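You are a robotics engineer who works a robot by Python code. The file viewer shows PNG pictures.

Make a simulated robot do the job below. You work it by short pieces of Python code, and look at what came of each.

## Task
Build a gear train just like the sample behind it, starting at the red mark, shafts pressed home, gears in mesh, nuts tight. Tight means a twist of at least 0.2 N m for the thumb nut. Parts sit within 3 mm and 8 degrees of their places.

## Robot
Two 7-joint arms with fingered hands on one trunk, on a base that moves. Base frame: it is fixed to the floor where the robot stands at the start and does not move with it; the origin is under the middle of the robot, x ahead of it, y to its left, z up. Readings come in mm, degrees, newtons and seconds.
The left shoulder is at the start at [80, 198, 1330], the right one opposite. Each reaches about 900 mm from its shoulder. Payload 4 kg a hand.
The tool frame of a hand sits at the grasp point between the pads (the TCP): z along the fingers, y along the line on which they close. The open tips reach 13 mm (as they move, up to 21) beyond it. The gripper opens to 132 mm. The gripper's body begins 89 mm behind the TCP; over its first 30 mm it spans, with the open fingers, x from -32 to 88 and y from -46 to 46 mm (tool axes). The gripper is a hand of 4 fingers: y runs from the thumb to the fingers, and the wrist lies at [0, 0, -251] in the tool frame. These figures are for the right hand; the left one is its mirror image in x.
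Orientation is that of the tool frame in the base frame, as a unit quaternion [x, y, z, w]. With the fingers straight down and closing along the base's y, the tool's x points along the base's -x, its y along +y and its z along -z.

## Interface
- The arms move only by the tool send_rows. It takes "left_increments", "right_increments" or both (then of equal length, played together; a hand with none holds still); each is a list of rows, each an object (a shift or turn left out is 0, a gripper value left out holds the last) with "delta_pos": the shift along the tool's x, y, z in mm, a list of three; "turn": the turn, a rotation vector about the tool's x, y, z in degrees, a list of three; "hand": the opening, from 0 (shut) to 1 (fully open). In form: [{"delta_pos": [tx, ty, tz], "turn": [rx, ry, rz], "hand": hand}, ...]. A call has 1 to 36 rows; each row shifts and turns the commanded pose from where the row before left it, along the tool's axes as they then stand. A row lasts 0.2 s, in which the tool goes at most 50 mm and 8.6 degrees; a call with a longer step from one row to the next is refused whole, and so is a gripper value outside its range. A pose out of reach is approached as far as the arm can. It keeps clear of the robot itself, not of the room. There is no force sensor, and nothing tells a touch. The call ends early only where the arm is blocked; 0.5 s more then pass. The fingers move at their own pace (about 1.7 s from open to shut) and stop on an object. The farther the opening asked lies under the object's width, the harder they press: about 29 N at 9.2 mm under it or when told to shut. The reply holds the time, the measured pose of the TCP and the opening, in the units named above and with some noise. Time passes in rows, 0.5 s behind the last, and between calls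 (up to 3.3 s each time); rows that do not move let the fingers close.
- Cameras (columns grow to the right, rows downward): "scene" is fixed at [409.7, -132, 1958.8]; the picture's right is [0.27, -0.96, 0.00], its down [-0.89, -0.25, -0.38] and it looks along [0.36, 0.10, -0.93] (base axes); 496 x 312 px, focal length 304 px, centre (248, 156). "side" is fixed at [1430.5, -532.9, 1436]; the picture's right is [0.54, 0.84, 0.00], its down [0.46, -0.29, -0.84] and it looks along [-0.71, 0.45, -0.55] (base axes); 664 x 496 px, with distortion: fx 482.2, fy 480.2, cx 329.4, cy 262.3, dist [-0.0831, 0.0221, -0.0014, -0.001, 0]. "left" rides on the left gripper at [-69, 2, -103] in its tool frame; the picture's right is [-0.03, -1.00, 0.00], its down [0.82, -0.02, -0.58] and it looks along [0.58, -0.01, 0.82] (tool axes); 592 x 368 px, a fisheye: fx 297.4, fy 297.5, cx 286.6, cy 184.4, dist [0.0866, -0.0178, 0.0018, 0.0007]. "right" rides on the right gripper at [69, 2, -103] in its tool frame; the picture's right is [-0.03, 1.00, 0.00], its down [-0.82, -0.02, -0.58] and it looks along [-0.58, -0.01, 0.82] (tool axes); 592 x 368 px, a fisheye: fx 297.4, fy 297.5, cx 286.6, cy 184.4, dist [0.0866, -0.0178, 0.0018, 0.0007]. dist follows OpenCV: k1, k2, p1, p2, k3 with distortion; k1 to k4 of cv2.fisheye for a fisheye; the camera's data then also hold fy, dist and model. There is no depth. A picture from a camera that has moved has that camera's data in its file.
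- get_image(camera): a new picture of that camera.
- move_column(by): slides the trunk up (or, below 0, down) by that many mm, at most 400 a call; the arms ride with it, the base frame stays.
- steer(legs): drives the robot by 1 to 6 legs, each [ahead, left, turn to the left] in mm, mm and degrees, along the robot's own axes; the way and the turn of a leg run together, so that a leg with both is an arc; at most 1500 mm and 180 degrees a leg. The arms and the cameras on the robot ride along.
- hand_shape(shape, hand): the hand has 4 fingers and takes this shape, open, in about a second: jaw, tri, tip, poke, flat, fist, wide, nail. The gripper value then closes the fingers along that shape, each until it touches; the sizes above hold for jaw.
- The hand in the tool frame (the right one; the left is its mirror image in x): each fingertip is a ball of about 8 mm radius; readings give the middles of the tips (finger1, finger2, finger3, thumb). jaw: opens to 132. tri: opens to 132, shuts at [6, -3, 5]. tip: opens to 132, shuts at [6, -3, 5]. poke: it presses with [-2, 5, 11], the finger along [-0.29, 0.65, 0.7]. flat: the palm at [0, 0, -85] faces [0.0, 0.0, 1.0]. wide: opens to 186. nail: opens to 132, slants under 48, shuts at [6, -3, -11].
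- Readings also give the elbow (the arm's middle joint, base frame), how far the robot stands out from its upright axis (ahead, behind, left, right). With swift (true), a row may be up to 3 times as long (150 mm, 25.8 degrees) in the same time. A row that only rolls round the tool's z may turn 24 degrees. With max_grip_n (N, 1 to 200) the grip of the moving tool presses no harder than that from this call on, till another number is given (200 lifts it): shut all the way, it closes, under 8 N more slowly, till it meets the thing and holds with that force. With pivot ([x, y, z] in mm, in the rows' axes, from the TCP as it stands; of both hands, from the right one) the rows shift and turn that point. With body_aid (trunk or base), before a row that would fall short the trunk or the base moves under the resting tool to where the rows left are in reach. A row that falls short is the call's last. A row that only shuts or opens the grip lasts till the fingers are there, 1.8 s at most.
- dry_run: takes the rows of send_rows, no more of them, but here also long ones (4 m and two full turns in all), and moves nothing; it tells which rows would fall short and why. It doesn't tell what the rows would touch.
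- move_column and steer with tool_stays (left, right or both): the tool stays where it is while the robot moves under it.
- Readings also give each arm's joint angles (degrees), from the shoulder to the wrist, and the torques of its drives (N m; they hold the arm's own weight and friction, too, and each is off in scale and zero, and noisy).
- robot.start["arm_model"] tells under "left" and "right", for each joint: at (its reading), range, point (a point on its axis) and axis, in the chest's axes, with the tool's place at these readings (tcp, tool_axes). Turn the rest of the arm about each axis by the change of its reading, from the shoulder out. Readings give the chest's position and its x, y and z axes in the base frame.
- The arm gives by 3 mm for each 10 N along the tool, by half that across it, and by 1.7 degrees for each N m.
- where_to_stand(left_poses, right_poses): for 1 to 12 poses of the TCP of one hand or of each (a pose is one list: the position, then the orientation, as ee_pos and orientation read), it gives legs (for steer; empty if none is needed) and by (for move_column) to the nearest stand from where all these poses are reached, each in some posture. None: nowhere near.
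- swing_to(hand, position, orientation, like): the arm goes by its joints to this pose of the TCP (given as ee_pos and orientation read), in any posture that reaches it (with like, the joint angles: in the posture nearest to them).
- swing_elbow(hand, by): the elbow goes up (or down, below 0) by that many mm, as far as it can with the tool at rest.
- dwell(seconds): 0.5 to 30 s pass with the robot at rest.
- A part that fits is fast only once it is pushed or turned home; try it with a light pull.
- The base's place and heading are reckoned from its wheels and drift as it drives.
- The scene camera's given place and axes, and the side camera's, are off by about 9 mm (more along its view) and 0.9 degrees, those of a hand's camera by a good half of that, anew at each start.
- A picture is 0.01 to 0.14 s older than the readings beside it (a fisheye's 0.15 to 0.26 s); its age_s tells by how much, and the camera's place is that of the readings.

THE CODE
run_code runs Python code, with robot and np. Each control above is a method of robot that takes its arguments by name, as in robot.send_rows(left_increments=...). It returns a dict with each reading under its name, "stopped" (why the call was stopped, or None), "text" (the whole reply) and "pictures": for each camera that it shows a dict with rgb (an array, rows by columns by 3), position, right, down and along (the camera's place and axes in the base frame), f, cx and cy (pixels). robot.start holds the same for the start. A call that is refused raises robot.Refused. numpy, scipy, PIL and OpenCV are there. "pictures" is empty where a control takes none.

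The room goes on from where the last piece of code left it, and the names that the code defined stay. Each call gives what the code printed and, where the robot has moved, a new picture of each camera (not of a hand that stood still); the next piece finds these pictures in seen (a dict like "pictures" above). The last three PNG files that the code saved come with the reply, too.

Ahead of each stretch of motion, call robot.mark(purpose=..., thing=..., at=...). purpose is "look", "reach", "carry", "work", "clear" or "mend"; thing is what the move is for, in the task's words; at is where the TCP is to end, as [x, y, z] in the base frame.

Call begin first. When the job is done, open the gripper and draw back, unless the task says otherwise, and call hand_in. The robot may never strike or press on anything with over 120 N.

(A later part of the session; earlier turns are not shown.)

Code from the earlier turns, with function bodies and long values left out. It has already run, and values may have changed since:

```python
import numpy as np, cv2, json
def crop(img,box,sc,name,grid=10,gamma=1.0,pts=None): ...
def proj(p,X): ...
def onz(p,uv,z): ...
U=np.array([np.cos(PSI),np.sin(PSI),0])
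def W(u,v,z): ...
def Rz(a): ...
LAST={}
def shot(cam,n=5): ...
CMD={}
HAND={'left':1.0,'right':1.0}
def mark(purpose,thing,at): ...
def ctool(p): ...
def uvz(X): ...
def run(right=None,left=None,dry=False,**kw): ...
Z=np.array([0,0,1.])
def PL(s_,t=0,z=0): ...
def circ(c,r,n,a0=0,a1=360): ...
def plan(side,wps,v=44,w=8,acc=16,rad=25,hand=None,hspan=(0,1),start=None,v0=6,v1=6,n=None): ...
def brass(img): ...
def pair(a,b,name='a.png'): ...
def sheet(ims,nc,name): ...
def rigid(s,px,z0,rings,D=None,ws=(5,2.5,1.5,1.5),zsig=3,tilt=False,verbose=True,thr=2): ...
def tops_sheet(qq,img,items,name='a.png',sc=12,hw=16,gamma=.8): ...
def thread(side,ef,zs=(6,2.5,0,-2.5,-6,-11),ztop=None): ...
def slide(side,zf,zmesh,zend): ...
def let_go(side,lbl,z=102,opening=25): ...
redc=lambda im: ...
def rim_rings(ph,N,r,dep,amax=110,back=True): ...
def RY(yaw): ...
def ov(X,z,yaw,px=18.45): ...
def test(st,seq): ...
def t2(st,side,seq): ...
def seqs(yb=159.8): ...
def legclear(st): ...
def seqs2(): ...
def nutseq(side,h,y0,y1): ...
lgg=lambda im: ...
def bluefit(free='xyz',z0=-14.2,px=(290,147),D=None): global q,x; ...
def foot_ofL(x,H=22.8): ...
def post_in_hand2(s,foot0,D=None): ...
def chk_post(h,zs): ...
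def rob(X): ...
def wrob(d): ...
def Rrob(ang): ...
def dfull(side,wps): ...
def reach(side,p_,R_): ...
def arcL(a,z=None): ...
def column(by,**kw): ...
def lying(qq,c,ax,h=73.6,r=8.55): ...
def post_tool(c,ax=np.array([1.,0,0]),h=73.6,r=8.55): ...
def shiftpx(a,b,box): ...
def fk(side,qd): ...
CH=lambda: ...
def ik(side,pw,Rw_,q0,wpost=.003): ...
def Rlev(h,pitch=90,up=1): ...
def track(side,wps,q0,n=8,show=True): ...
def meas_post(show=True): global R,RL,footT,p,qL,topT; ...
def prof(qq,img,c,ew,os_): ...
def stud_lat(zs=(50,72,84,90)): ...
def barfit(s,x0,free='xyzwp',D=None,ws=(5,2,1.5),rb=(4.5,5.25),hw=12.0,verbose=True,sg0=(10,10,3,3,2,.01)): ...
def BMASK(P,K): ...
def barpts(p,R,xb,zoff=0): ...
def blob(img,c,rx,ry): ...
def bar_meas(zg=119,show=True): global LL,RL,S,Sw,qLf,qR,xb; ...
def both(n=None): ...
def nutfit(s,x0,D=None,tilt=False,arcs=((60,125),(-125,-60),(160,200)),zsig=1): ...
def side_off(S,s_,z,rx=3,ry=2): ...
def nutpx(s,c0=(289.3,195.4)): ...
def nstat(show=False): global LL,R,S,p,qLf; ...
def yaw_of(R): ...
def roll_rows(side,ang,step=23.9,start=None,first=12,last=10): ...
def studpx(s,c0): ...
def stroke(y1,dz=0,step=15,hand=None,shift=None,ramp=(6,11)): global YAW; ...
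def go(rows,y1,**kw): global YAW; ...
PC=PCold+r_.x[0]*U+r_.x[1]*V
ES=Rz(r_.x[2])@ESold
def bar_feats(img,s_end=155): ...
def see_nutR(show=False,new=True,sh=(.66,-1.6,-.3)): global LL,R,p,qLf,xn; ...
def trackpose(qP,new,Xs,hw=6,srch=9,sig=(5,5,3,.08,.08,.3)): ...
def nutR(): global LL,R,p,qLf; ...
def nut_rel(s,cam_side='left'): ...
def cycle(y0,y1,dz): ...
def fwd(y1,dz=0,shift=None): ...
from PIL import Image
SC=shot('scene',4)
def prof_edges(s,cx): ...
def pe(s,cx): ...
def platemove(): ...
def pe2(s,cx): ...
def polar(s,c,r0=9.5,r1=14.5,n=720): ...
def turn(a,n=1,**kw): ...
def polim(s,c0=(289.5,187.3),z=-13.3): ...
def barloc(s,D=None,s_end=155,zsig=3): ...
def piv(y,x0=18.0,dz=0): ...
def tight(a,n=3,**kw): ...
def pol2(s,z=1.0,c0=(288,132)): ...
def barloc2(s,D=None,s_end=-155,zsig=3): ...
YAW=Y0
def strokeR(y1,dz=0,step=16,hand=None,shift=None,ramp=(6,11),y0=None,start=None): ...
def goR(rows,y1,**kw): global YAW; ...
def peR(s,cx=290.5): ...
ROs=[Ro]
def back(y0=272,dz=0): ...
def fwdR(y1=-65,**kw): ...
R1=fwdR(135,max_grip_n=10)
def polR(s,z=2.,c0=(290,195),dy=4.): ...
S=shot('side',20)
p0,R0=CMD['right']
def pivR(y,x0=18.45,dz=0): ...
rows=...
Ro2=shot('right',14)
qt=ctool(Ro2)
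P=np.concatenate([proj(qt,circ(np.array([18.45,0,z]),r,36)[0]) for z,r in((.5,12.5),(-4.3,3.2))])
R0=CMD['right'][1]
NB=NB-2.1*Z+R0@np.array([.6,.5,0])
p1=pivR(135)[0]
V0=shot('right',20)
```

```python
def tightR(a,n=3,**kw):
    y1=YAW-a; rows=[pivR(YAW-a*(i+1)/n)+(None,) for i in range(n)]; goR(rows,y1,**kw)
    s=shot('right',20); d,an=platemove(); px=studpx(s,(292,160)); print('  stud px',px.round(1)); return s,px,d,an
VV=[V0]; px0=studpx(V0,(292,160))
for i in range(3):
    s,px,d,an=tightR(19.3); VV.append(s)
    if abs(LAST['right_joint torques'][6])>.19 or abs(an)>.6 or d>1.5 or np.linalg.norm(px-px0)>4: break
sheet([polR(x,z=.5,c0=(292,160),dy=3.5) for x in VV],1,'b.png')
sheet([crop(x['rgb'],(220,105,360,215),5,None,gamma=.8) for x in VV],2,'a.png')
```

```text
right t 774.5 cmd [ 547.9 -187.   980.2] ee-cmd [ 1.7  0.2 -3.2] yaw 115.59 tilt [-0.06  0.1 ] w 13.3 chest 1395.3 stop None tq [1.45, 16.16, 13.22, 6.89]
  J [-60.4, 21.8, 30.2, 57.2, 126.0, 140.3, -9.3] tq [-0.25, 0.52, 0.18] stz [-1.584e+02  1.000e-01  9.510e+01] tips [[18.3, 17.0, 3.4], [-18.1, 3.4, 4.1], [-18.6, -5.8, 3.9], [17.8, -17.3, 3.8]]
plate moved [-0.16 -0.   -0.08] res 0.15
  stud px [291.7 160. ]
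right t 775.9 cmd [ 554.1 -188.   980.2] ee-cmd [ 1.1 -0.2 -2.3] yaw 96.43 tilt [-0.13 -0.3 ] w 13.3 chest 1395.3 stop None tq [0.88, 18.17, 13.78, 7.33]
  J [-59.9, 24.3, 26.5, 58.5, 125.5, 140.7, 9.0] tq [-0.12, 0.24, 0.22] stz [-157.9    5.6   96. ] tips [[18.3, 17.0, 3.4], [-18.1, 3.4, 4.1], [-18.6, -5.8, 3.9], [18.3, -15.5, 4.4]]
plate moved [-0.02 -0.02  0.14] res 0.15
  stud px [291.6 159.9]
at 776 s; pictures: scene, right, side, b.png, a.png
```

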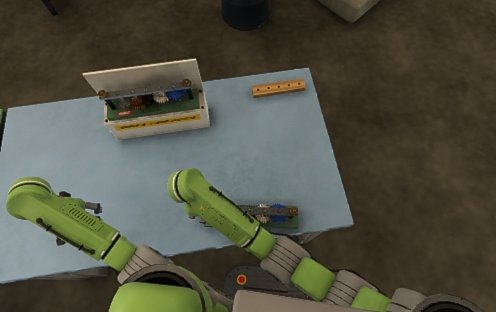

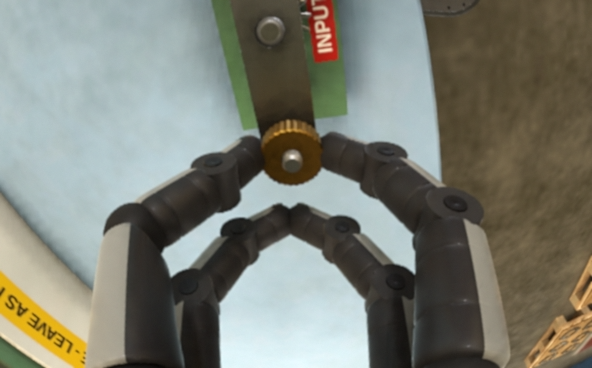

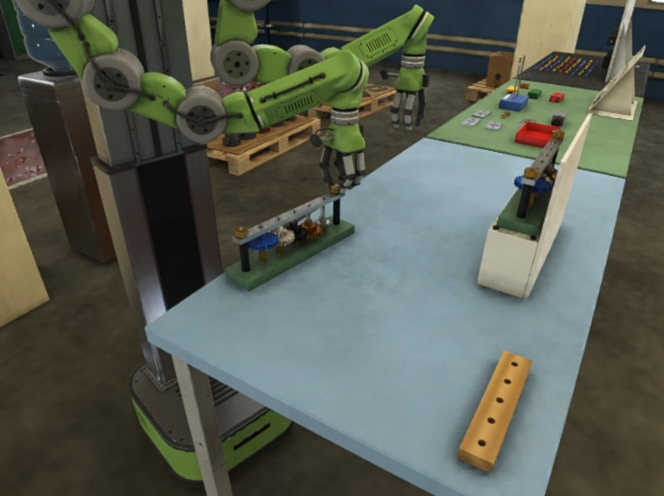

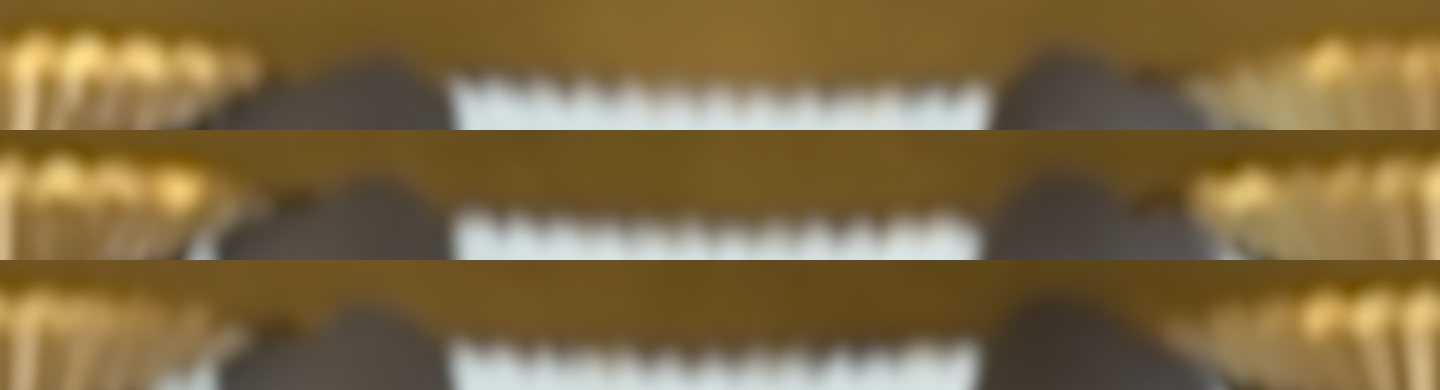

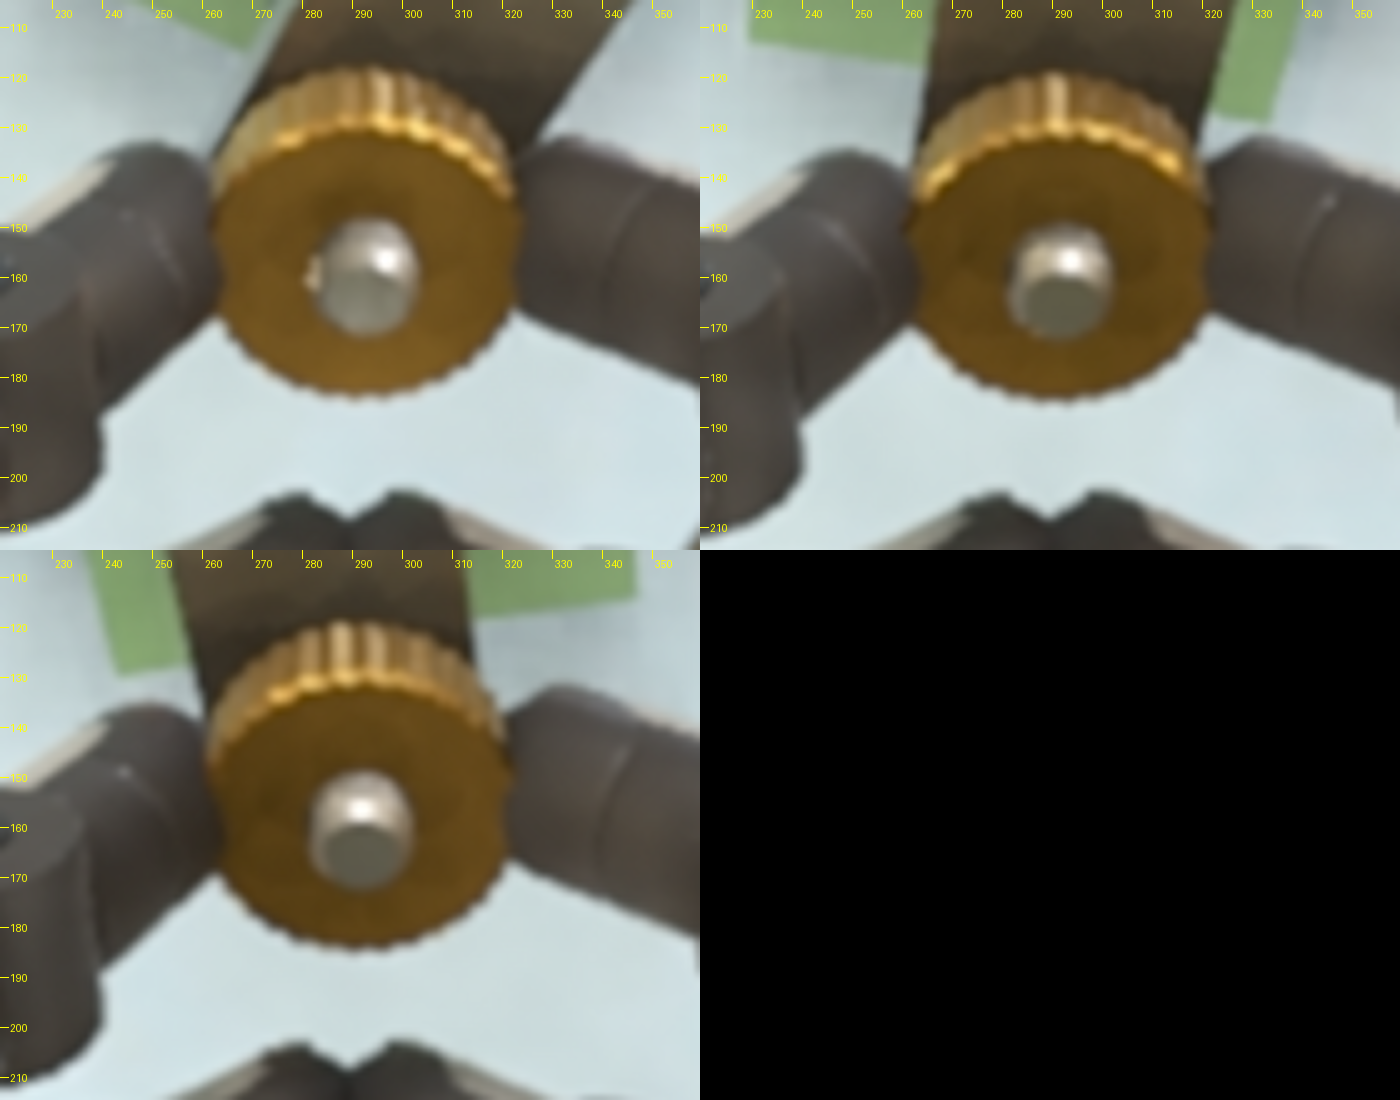

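```python
p0,R0=CMD['right']; goR([(p0,R0,0.)]+[(p0,R0,None)]*3,YAW,max_grip_n=200); VV=[shot('right',20)]
for i in range(2):
    s,px,d,an=tightR(5,1); VV.append(s)
    if abs(LAST['right_joint torques'][6])>.33 or abs(an)>.6 or d>1.5 or np.linalg.norm(px-px0)>4: break
sheet([polR(x,z=.5,c0=(292,160),dy=3.5) for x in VV],1,'b.png')
sheet([crop(x['rgb'],(220,105,360,215),5,None,gamma=.8) for x in VV],2,'a.png')
```

```text
right t 777.8 cmd [ 554.1 -188.   980.2] ee-cmd [ 1.2 -0.2 -2.2] yaw 96.43 tilt [-0.17 -0.19] w 13.3 chest 1395.3 stop None tq [1.13, 19.1, 15.59, 7.95]
  J [-59.9, 24.2, 26.6, 58.6, 125.5, 140.8, 9.0] tq [-0.28, 0.05, 0.23] stz [-157.9    6.1   96.1] tips [[18.3, 17.0, 3.4], [-18.1, 3.4, 4.1], [-18.6, -5.8, 3.9], [18.3, -15.5, 4.4]]
right t 778.5 cmd [ 555.5 -188.6  980.2] ee-cmd [ 0.3  0.1 -1.9] yaw 91.55 tilt [-0.29  0.14] w 13.3 chest 1395.4 stop None tq [0.45, 19.57, 14.6, 7.57]
  J [-59.7, 24.6, 25.6, 59.1, 125.7, 140.8, 13.6] tq [-0.06, 0.08, 0.25] stz [-157.7    6.7   96.4] tips [[18.3, 17.0, 3.4], [-18.1, 3.4, 4.1], [-18.6, -5.8, 3.9], [18.3, -15.5, 4.4]]
plate moved [-0.09  0.2  -0.1 ] res 0.13
  stud px [292.3 160.6]
right t 779.2 cmd [ 557.  -189.3  980.2] ee-cmd [-0.5 -0.  -1.1] yaw 86.61 tilt [-0.28  0.16] w 13.4 chest 1395.4 stop None tq [0.56, 19.77, 14.6, 7.39]
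  J [-59.5, 25.0, 24.8, 59.7, 125.7, 140.9, 18.4] tq [0.01, 0.16, 0.27] stz [-157.     7.    97.2] tips [[18.3, 17.0, 3.4], [-18.1, 3.4, 4.1], [-18.6, -5.8, 3.9], [17.0, -15.5, 5.0]]
plate moved [ 0.13 -0.02  0.04] res 0.16
  stud px [292.3 159.5]
at 779 s; pictures: scene, right, side, b.png, a.png
```

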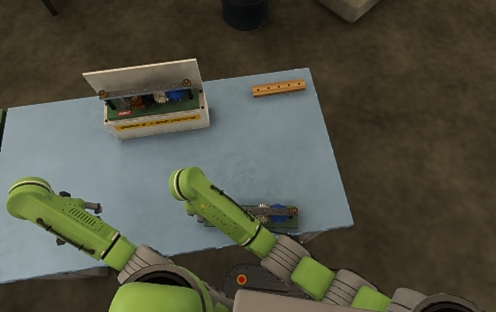

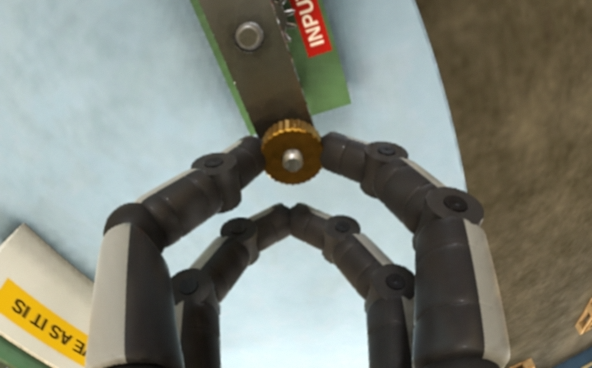

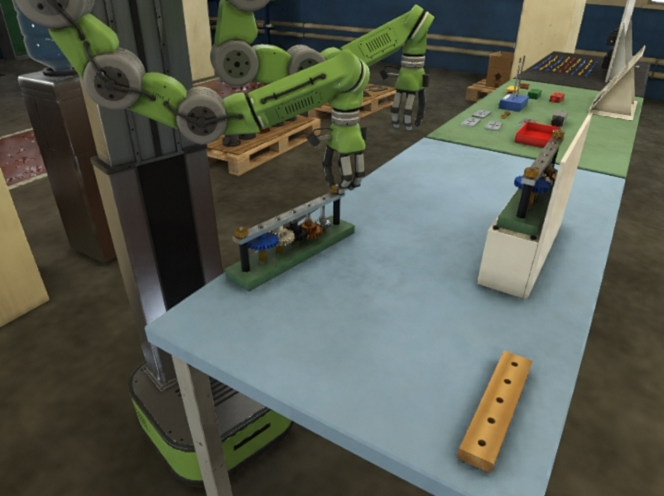

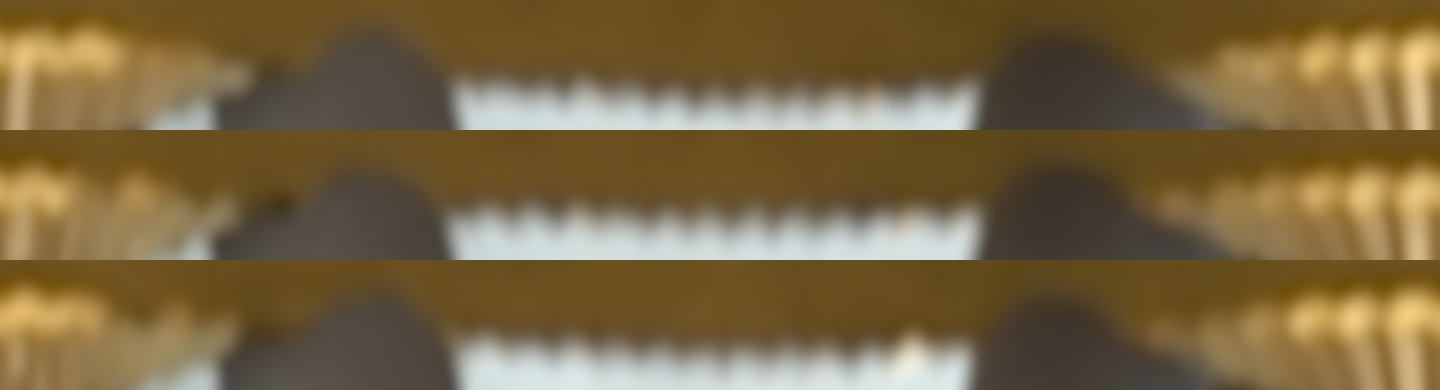

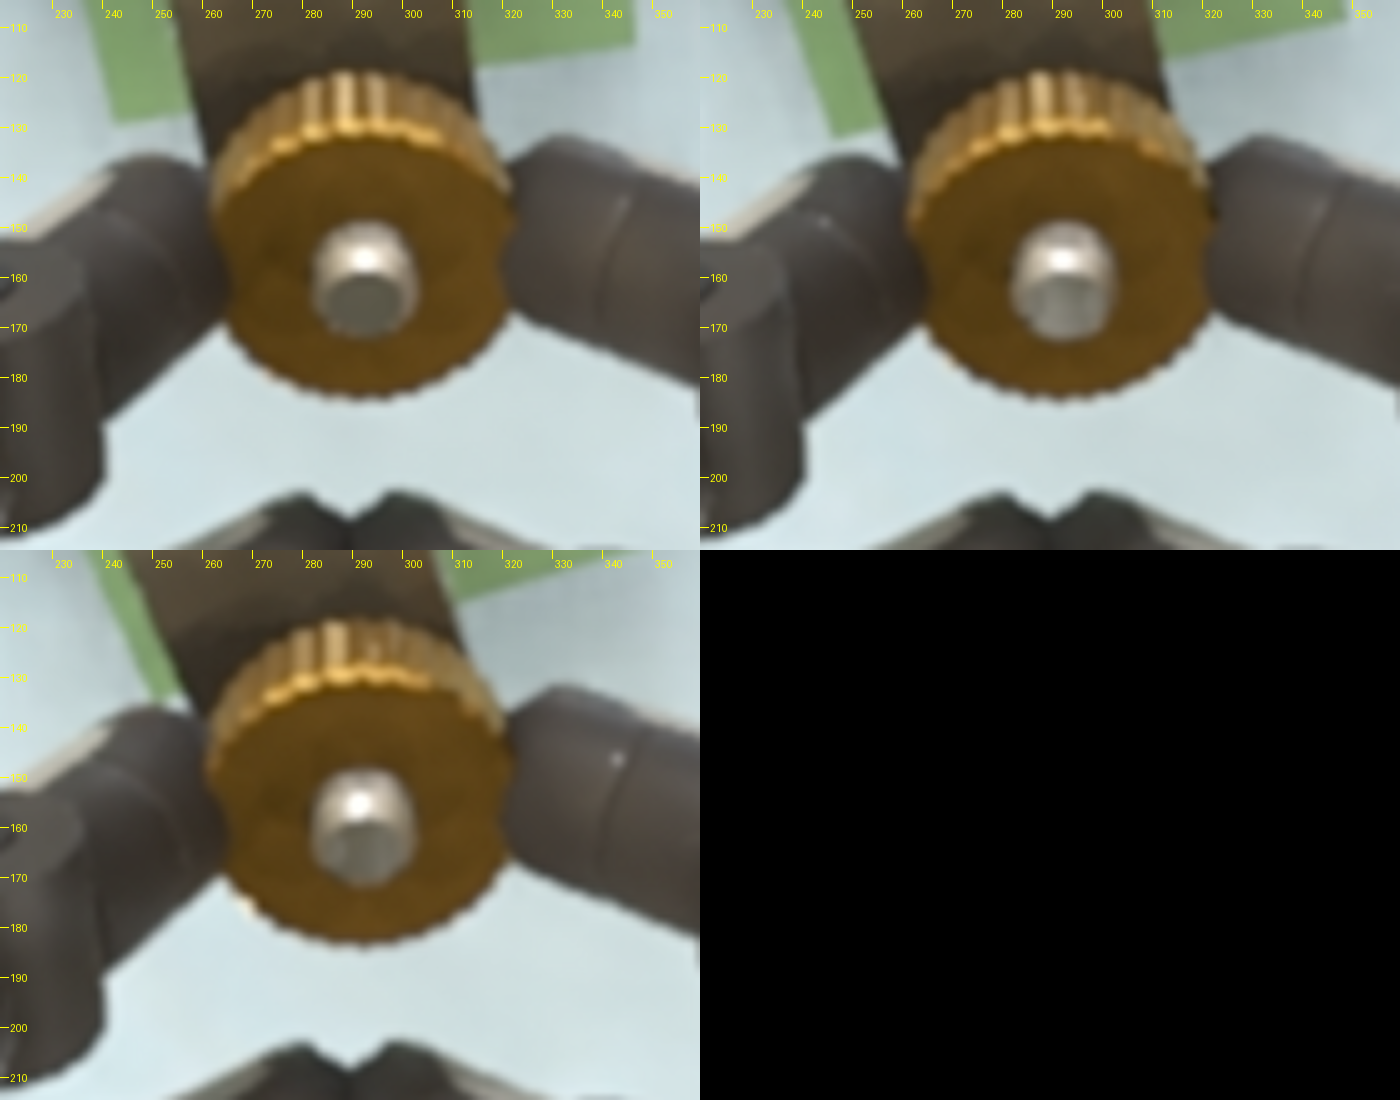

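```python
VV=VV[-1:]
for i in range(3):
    s,px,d,an=tightR(5,1); VV.append(s)
    if abs(LAST['right_joint torques'][6])>.32 or abs(an)>.6 or d>1.5 or np.linalg.norm(px-px0)>3: break
sheet([polR(x,z=.5,c0=(292,160),dy=3.5) for x in VV],1,'b.png')
sheet([crop(x['rgb'],(220,105,360,215),5,None,gamma=.8) for x in VV],2,'a.png')
```

```text
right t 779.9 cmd [ 558.4 -190.2  980.2] ee-cmd [-0.1 -1.  -2.5] yaw 81.83 tilt [-0.28  0.17] w 13.4 chest 1395.4 stop None tq [1.09, 19.07, 14.12, 6.93]
  J [-59.3, 25.4, 24.2, 60.1, 125.3, 141.3, 22.7] tq [-0.23, 0.18, 0.36] stz [-155.6    9.2   95.8] tips [[18.3, 17.0, 3.4], [-18.1, 3.4, 4.1], [-18.6, -5.8, 3.9], [17.0, -15.5, 5.0]]
plate moved [ 0.02 -0.07 -0.  ] res 0.13
  stud px [292.3 160.2]
at 780 s; pictures: scene, right, side, b.png, a.png
```

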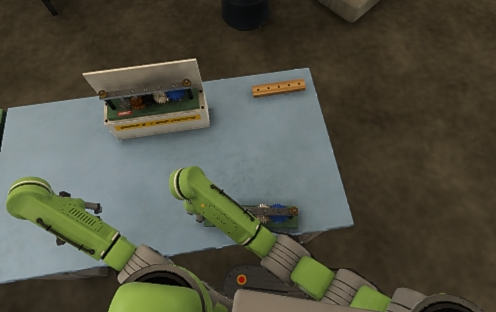

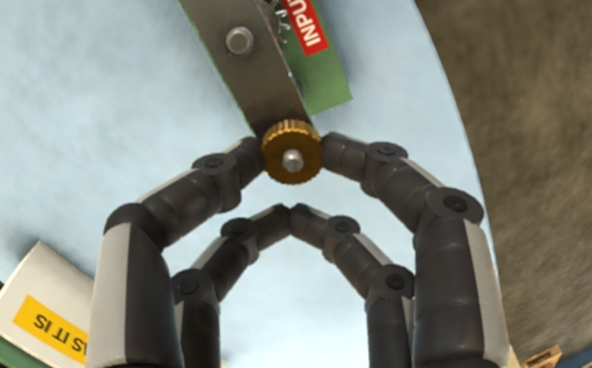

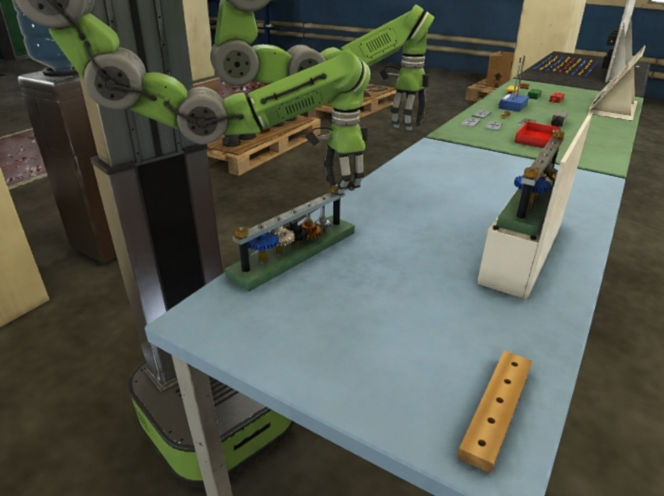

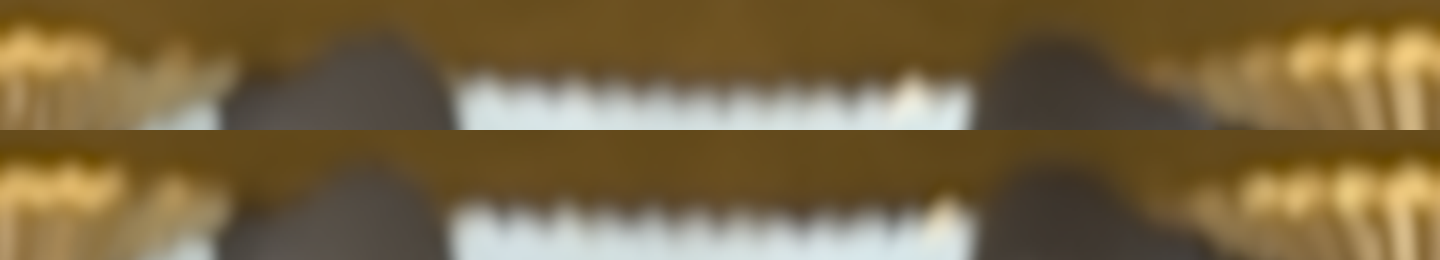

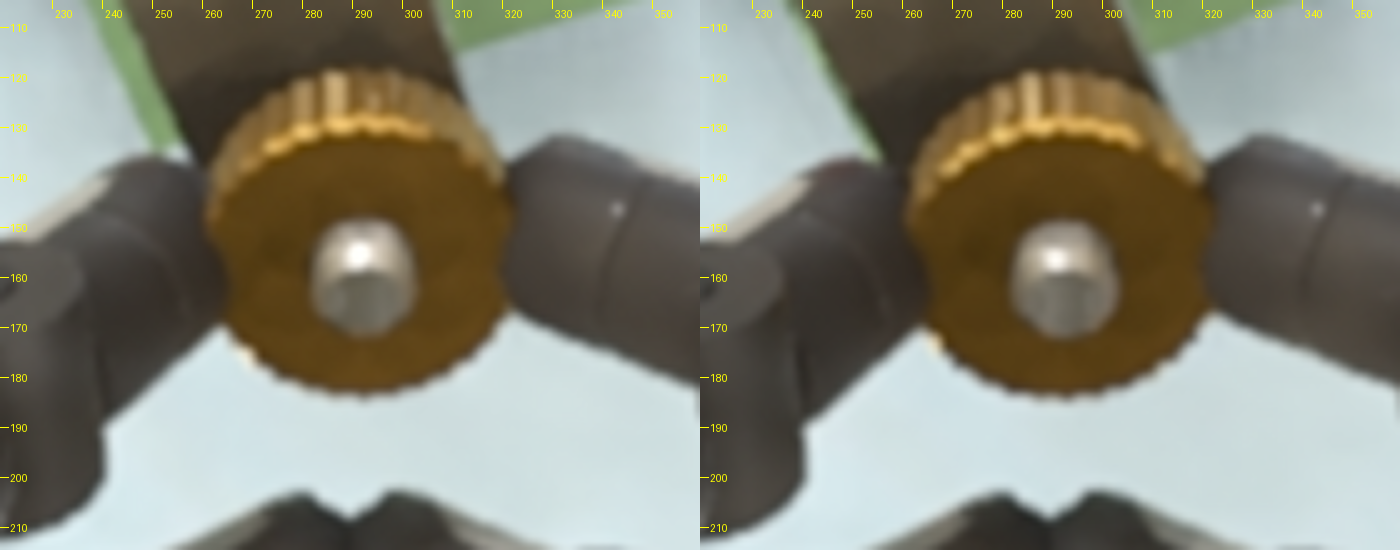

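```python
Pv=PL(125,0,0); pD,RD=CMD['right']; YD=YAW; NB0=NB.copy(); PC0_,ES0_=PC.copy(),ES.copy()
def drag(th,unw=3.,dz=.8):
    y=YD-th+unw; R=RY(y); nb=Pv+Rz(-th)@(NB0-Pv); return (nb-18.45*R[:,0]+dz*Z,R,None),y
print('end of drag',uvz(Pv+Rz(-11.7)@(PL(-140,0,0)-Pv)))
print(run(right=[drag(t)[0] for t in (0,3,6,9,11.7)],dry=True))
mark('mend','base plate, back to its place',drag(11.7)[0][0])
rows=[drag(0.2,2.,.4)[0],drag(.9,3)[0],drag(1.8)[0],drag(2.5)[0]]; goR(rows,drag(2.5)[1])
V5=shot('right',14); PC=Pv+Rz(-1.9)@(PC0_-Pv); ES=Rz(-1.9)@ES0_; ET=np.cross(Z,ES); platemove(); platemove(); print('sL',uvz(PL(-140,0,0)),'sR',uvz(PL(140,0,0)),'stud px',studpx(V5,(292,160)).round(1))
pair(crop(VV[-1]['rgb'],(170,0,400,240),3,None,gamma=.8),crop(V5['rgb'],(170,0,400,240),3,None,gamma=.8),'a.png')
```

```text
end of drag [ 598.  -220.2  881.9]
every row is in reach
right t 781.2 cmd [ 569.5 -192.5  981. ] ee-cmd [-2.9  0.4 -4.4] yaw 81.83 tilt [-0.14  0.08] w 12.7 chest 1395.2 stop None tq [3.22, 21.08, 15.42, 8.04]
  J [-58.5, 26.8, 23.2, 59.1, 126.3, 140.0, 22.8] tq [-1.23, -1.11, 0.16] stz [-156.3   17.6   94.7] tips [[17.5, 18.8, 4.9], [-18.1, 3.4, 4.1], [-18.6, -5.8, 3.9], [18.7, -14.0, 4.0]]
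plate moved [-0.34 -1.31 -0.76] res 0.16
plate moved [0.27 0.   0.03] res 0.17
sL [ 555.3 -206.6  881.9] sR [ 490.8 -479.1  881.9] stud px [296.5 157.8]
at 783 s; pictures: scene, right, side, a.png
```

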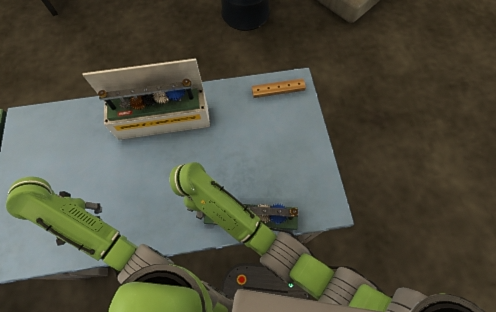

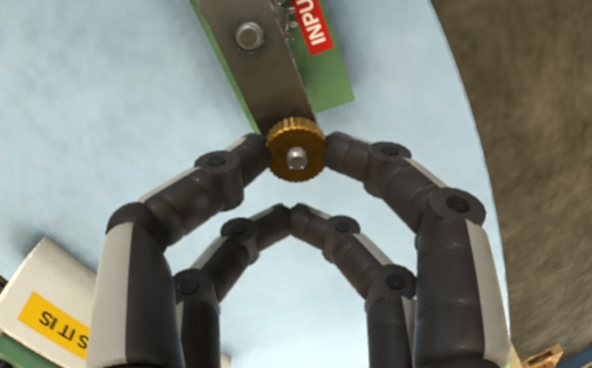

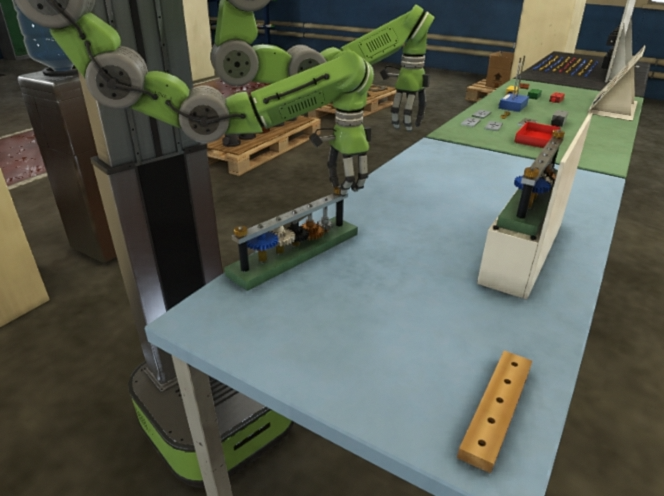

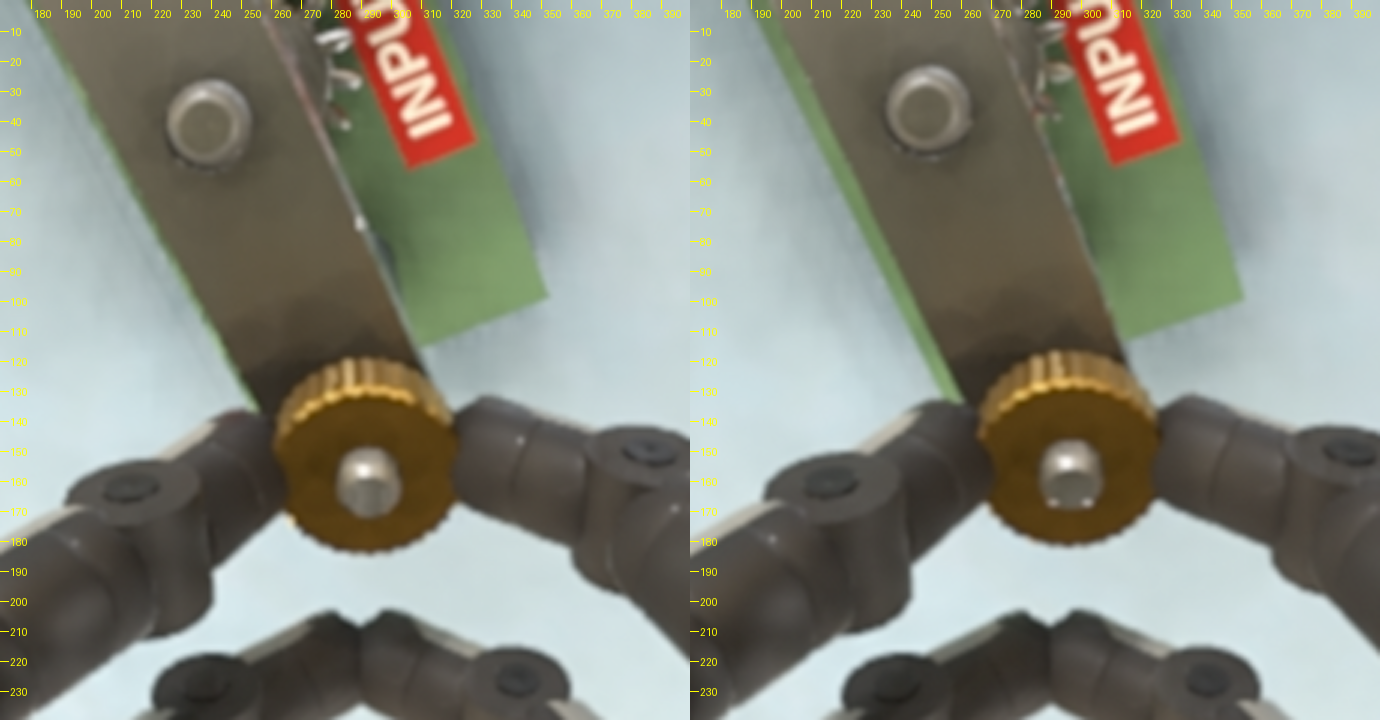

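```python
Pv=PL(62,0,0); pD,RD=CMD['right']; YD=YAW; NB0=pD+18.45*RD[:,0]; PC0_,ES0_=PC.copy(),ES.copy()
def drag(th,back=0):
    y=YD-th*1.08; R=RY(y); nb=Pv+Rz(-(th-back))@(NB0-Pv); return (nb-18.45*R[:,0],R,None),y
mark('mend','base plate, back to its place',drag(4.9)[0][0])
rows=[drag(t)[0] for t in (.8,2.2,3.6,4.6,5.0)]; goR(rows,drag(5.0)[1])
V6=shot('right',14); PC=Pv+Rz(-5)@(PC0_-Pv); ES=Rz(-5)@ES0_; ET=np.cross(Z,ES); platemove(); platemove(); print('sL',uvz(PL(-140,0,0)),'sR',uvz(PL(140,0,0)),'centre',uvz(PC),'corners',[uvz(PL(a,b,0))[:2] for a in(-165,165) for b in(-37.5,37.5)],'stud px',studpx(V6,(296,158)).round(1))
pair(crop(V5['rgb'],(170,0,400,240),3,None,gamma=.8),crop(V6['rgb'],(170,0,400,240),3,None,gamma=.8),'a.png')
```

```text
right t 784.1 cmd [ 587.7 -198.7  981. ] ee-cmd [-3.2  1.1 -2.1] yaw 76.47 tilt [-0.34 -0.07] w 12.4 chest 1394.9 stop None tq [4.21, 19.45, 13.94, 6.99]
  J [-56.6, 29.8, 20.8, 57.4, 127.5, 138.4, 27.4] tq [-1.64, -1.3, 0.05] stz [-155.5   26.4   97. ] tips [[18.0, 19.3, 4.6], [-18.1, 3.4, 4.1], [-18.6, -5.8, 3.9], [19.1, -13.2, 4.5]]
plate moved [ 1.05  0.33 -0.33] res 0.15
plate moved [ 0.08 -0.02 -0.  ] res 0.15
sL [ 573.  -212.9  881.9] sR [ 483.5 -478.2  881.9] centre [ 528.2 -345.5  881.9] corners [array([ 545.4, -177.2]), array([ 616.5, -201.2]), array([ 439.9, -489.9]), array([ 511. , -513.8])] stud px [295.9 156.8]
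at 787 s; pictures: scene, right, side, a.png
```

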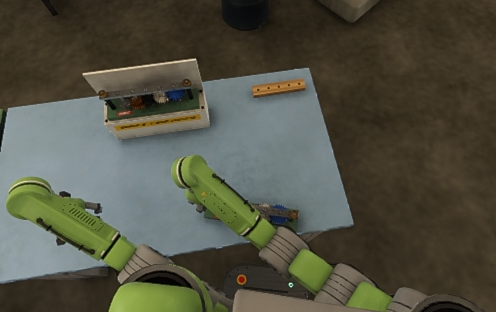

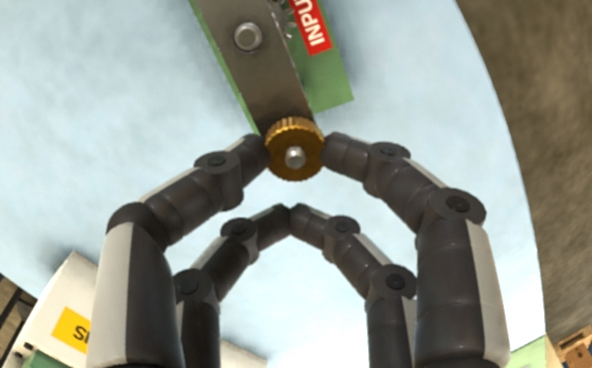

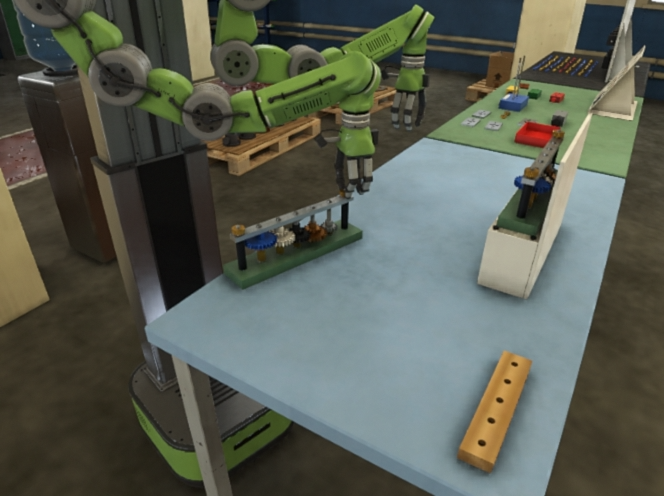

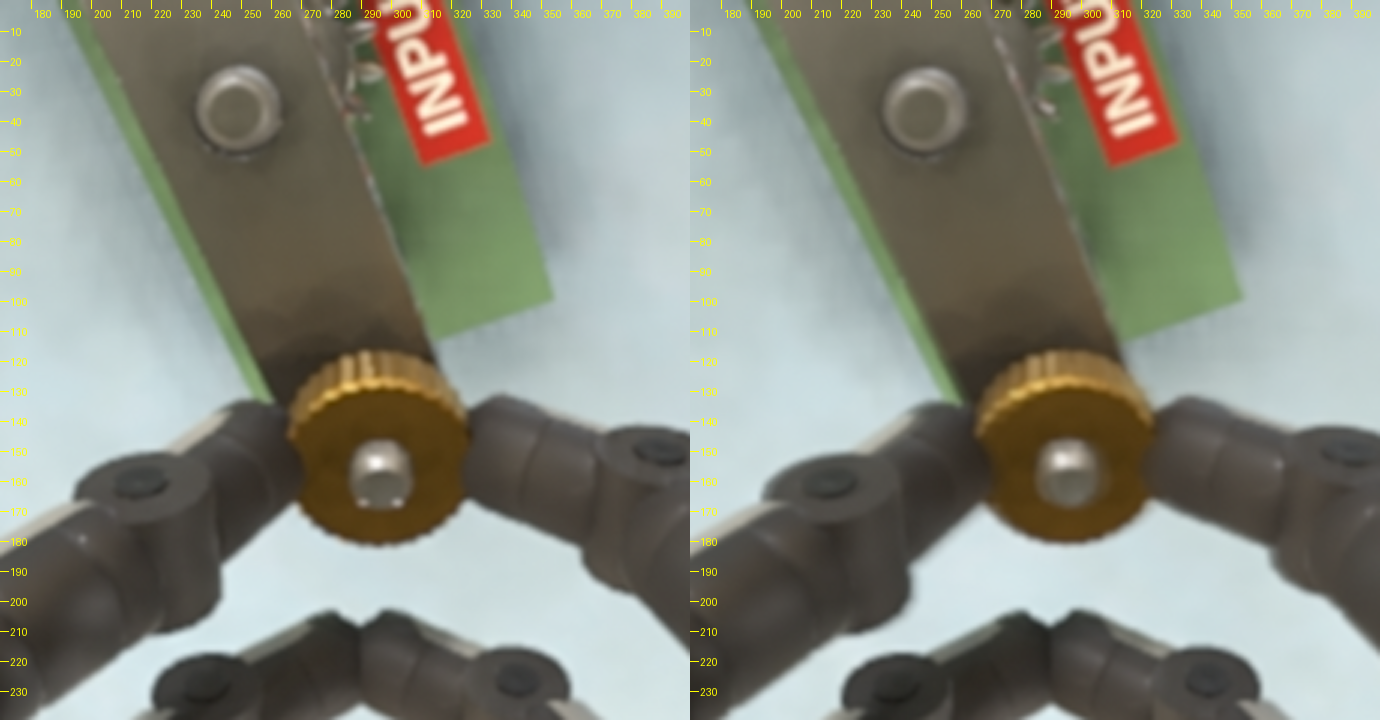

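```python
pD,RD=CMD['right']; NB=pD+18.45*RD[:,0]-3.6*ET*np.sign(ET@U)-.8*Z
mark('work','thumb nut, left stud',pivR(YAW-5)[0])
y1=YAW-5; goR([pivR(YAW-2)+(None,),pivR(y1)+(None,)],y1); V7=shot('right',20); platemove(); print(studpx(V7,(293,159)).round(1))
sheet([polR(x,z=.5,c0=(294,159),dy=3.5) for x in (VV[-1],V5,V6,V7)],1,'b.png')
pair(crop(VV[-1]['rgb'],(200,0,380,220),4,None,gamma=.8),crop(V7['rgb'],(200,0,380,220),4,None,gamma=.8),'a.png')
```

```text
right t 787.7 cmd [ 585.5 -198.6  980.2] ee-cmd [ 1.7 -0.  -0.8] yaw 71.66 tilt [ 0.17 -0.32] w 12.5 chest 1394.3 stop None tq [-0.4, 16.81, 12.6, 6.17]
  J [-56.8, 30.0, 20.4, 57.9, 126.7, 138.7, 31.9] tq [0.76, 1.2, 0.3] stz [-158.     9.    97.5] tips [[17.5, 18.2, 4.3], [-18.1, 3.4, 4.1], [-18.6, -5.8, 3.9], [18.1, -15.9, 4.7]]
plate moved [-0.2  -0.62  0.22] res 0.16
[292.4 157.6]
at 788 s; pictures: scene, right, side, b.png, a.png
```

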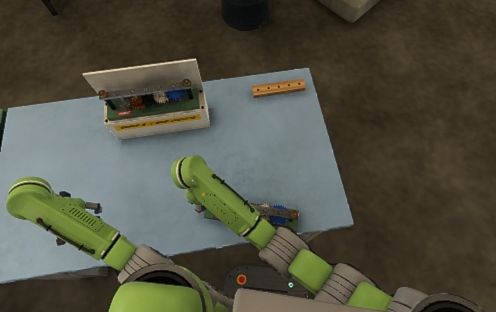

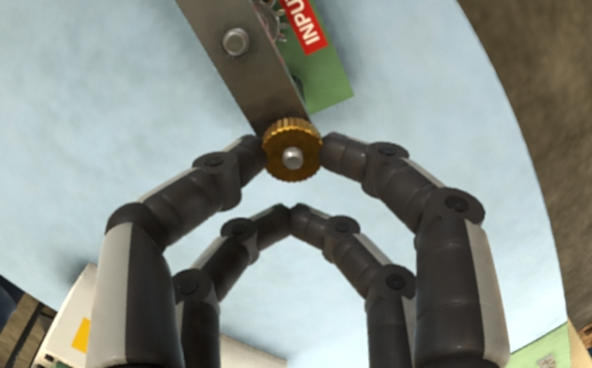

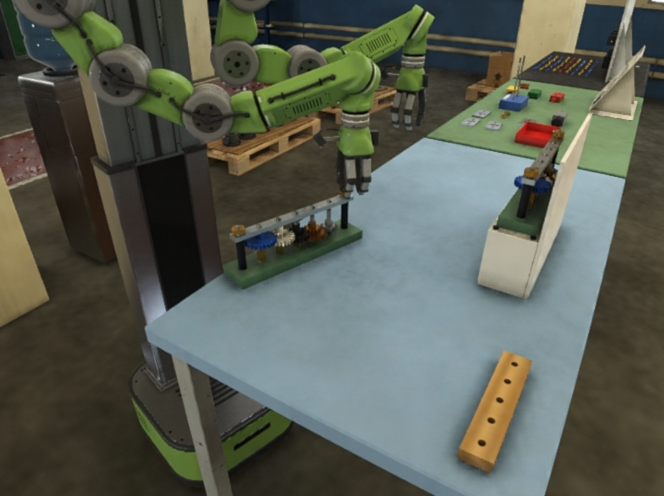

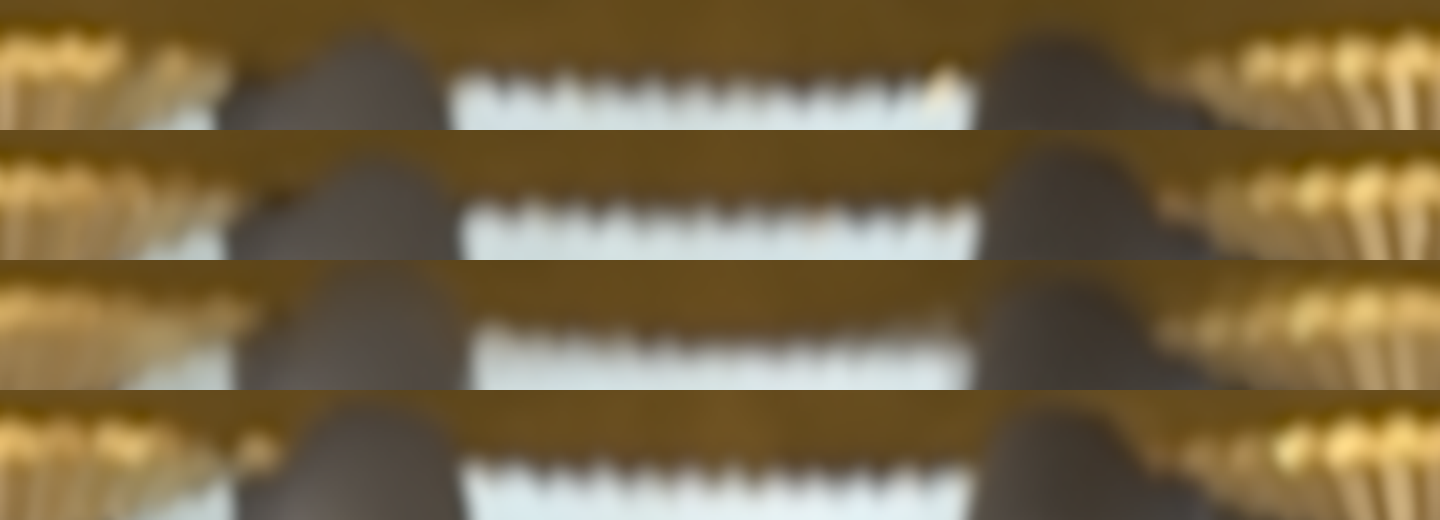

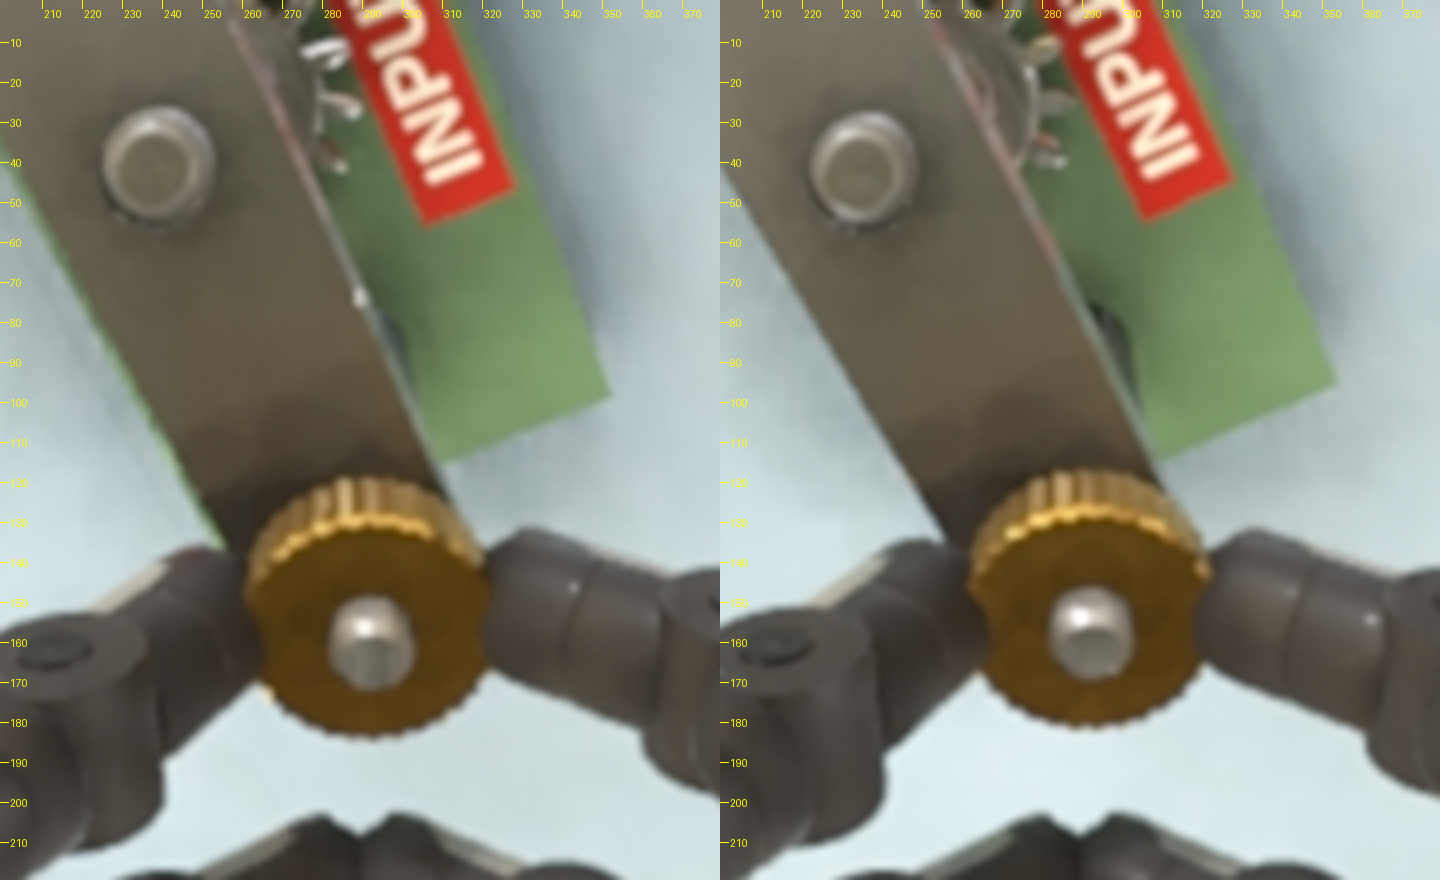

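```python
p0,R0=CMD['right']; end=W(545,-690,1085)
mark('clear','thumb nut, left stud',end); h0=HAND['right']; HAND['right']=42/132
rows=[(p0,R0,42/132),(p0,R0,None)]+plan('right',[(p0+70*Z,R0,22),(W(610,-430,1085),RY(YAW)),(end,RY(YAW))],v=44,rad=45,v1=8,hand=1.,hspan=(.3,1))
HAND['right']=h0; print(len(rows)); goR(rows,YAW); d,a=platemove()
S=shot('side',24); SC=shot('scene',16); RF_=shot('right',16)
pair(crop(S['rgb'],(210,175,380,300),5,None,gamma=.8),crop(S['rgb'],(480,120,580,245),5,None,gamma=.8),'a.png')
sheet([crop(SC['rgb'],(195,190,315,245),10,None,gamma=.75),crop(SC['rgb'],(92,70,212,125),10,None,gamma=.75)],1,'b.png')
Image.fromarray(RF_['rgb']).resize((1184,736),Image.LANCZOS).save('c.png')
```

```text
18
Traceback (most recent call last):
  File "code400", line 4, in <module>
    HAND['right']=h0; print(len(rows)); goR(rows,YAW); d,a=platemove()
                                        ~~~^^^^^^^^^^
  File "code386", line 11, in goR
    t=run(right=rows,dry=True); assert t.startswith('every'),t
                                       ~~~~~~~~~~~~^^^^^^^^^
AssertionError: right hand would fall short: row 15, 16 (row 15: joint 3, 6 at its end (1 is at the shoulder); short by 44.0 mm and 0.0 degrees; no clear posture reaches the last pose from here; it does with the base 0.0 mm ahead and 100.0 to the left; it does with the tool turned by [-4.0, -14.0, 0.0] degrees about the base axes; with body_aid the robot looks for a place from which the rows are in reach)
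at 788 s; pictures: scene, side
```

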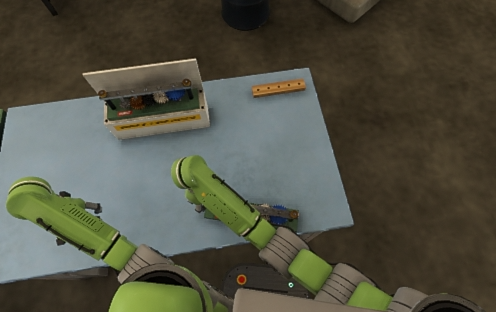

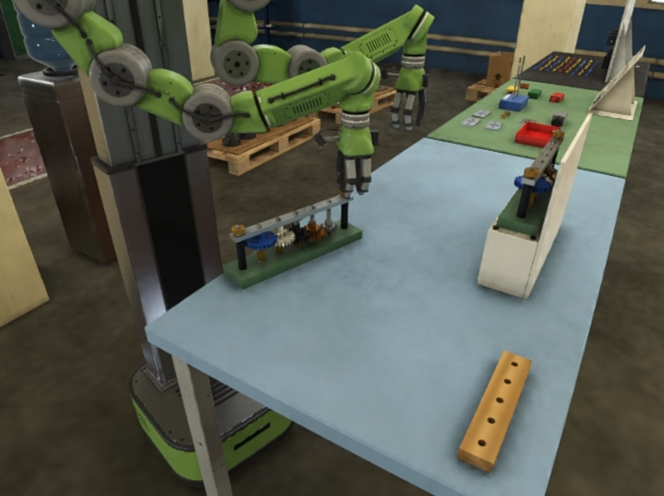

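```python
p0,R0=CMD['right']; end=W(585,-680,1045)
h0=HAND['right']; HAND['right']=42/132
rows=[(p0,R0,42/132),(p0,R0,None)]+plan('right',[(p0+62*Z,R0,22),(W(640,-430,1050),RY(YAW)),(end,RY(YAW))],v=44,rad=40,v1=8,hand=1.,hspan=(.3,1))
HAND['right']=h0; print(len(rows)); mark('clear','thumb nut, left stud',end); goR(rows,YAW); d,a=platemove()
S=shot('side',24); SC=shot('scene',16); RF_=shot('right',16)
pair(crop(S['rgb'],(210,175,380,300),5,None,gamma=.8),crop(S['rgb'],(480,120,580,245),5,None,gamma=.8),'a.png')
sheet([crop(SC['rgb'],(195,190,315,245),10,None,gamma=.75),crop(SC['rgb'],(92,70,212,125),10,None,gamma=.75)],1,'b.png')
Image.fromarray(RF_['rgb']).resize((1184,736),Image.LANCZOS).save('c.png')
```

```text
18
right t 793.6 cmd [ 585. -680. 1045.] ee-cmd [-2.4 -1.  -1.6] yaw 71.08 tilt [-0.32 -0.16] w 132.3 chest 1394.6 stop None tq [0.51, 11.06, 13.0, 6.34]
  J [1.9, -13.2, 78.7, 50.5, 111.9, 157.1, -41.1] tq [-0.03, -0.02, 0.01] stz [301.3 158.3 161.5] tips [[17.7, 74.6, 5.5], [-17.5, 73.6, 6.4], [-18.7, -74.3, 6.2], [18.7, -74.0, 7.1]]
plate moved [ 0.02 -0.57  0.07] res 0.14
at 794 s; pictures: scene, right, side, a.png, b.png, c.png
```

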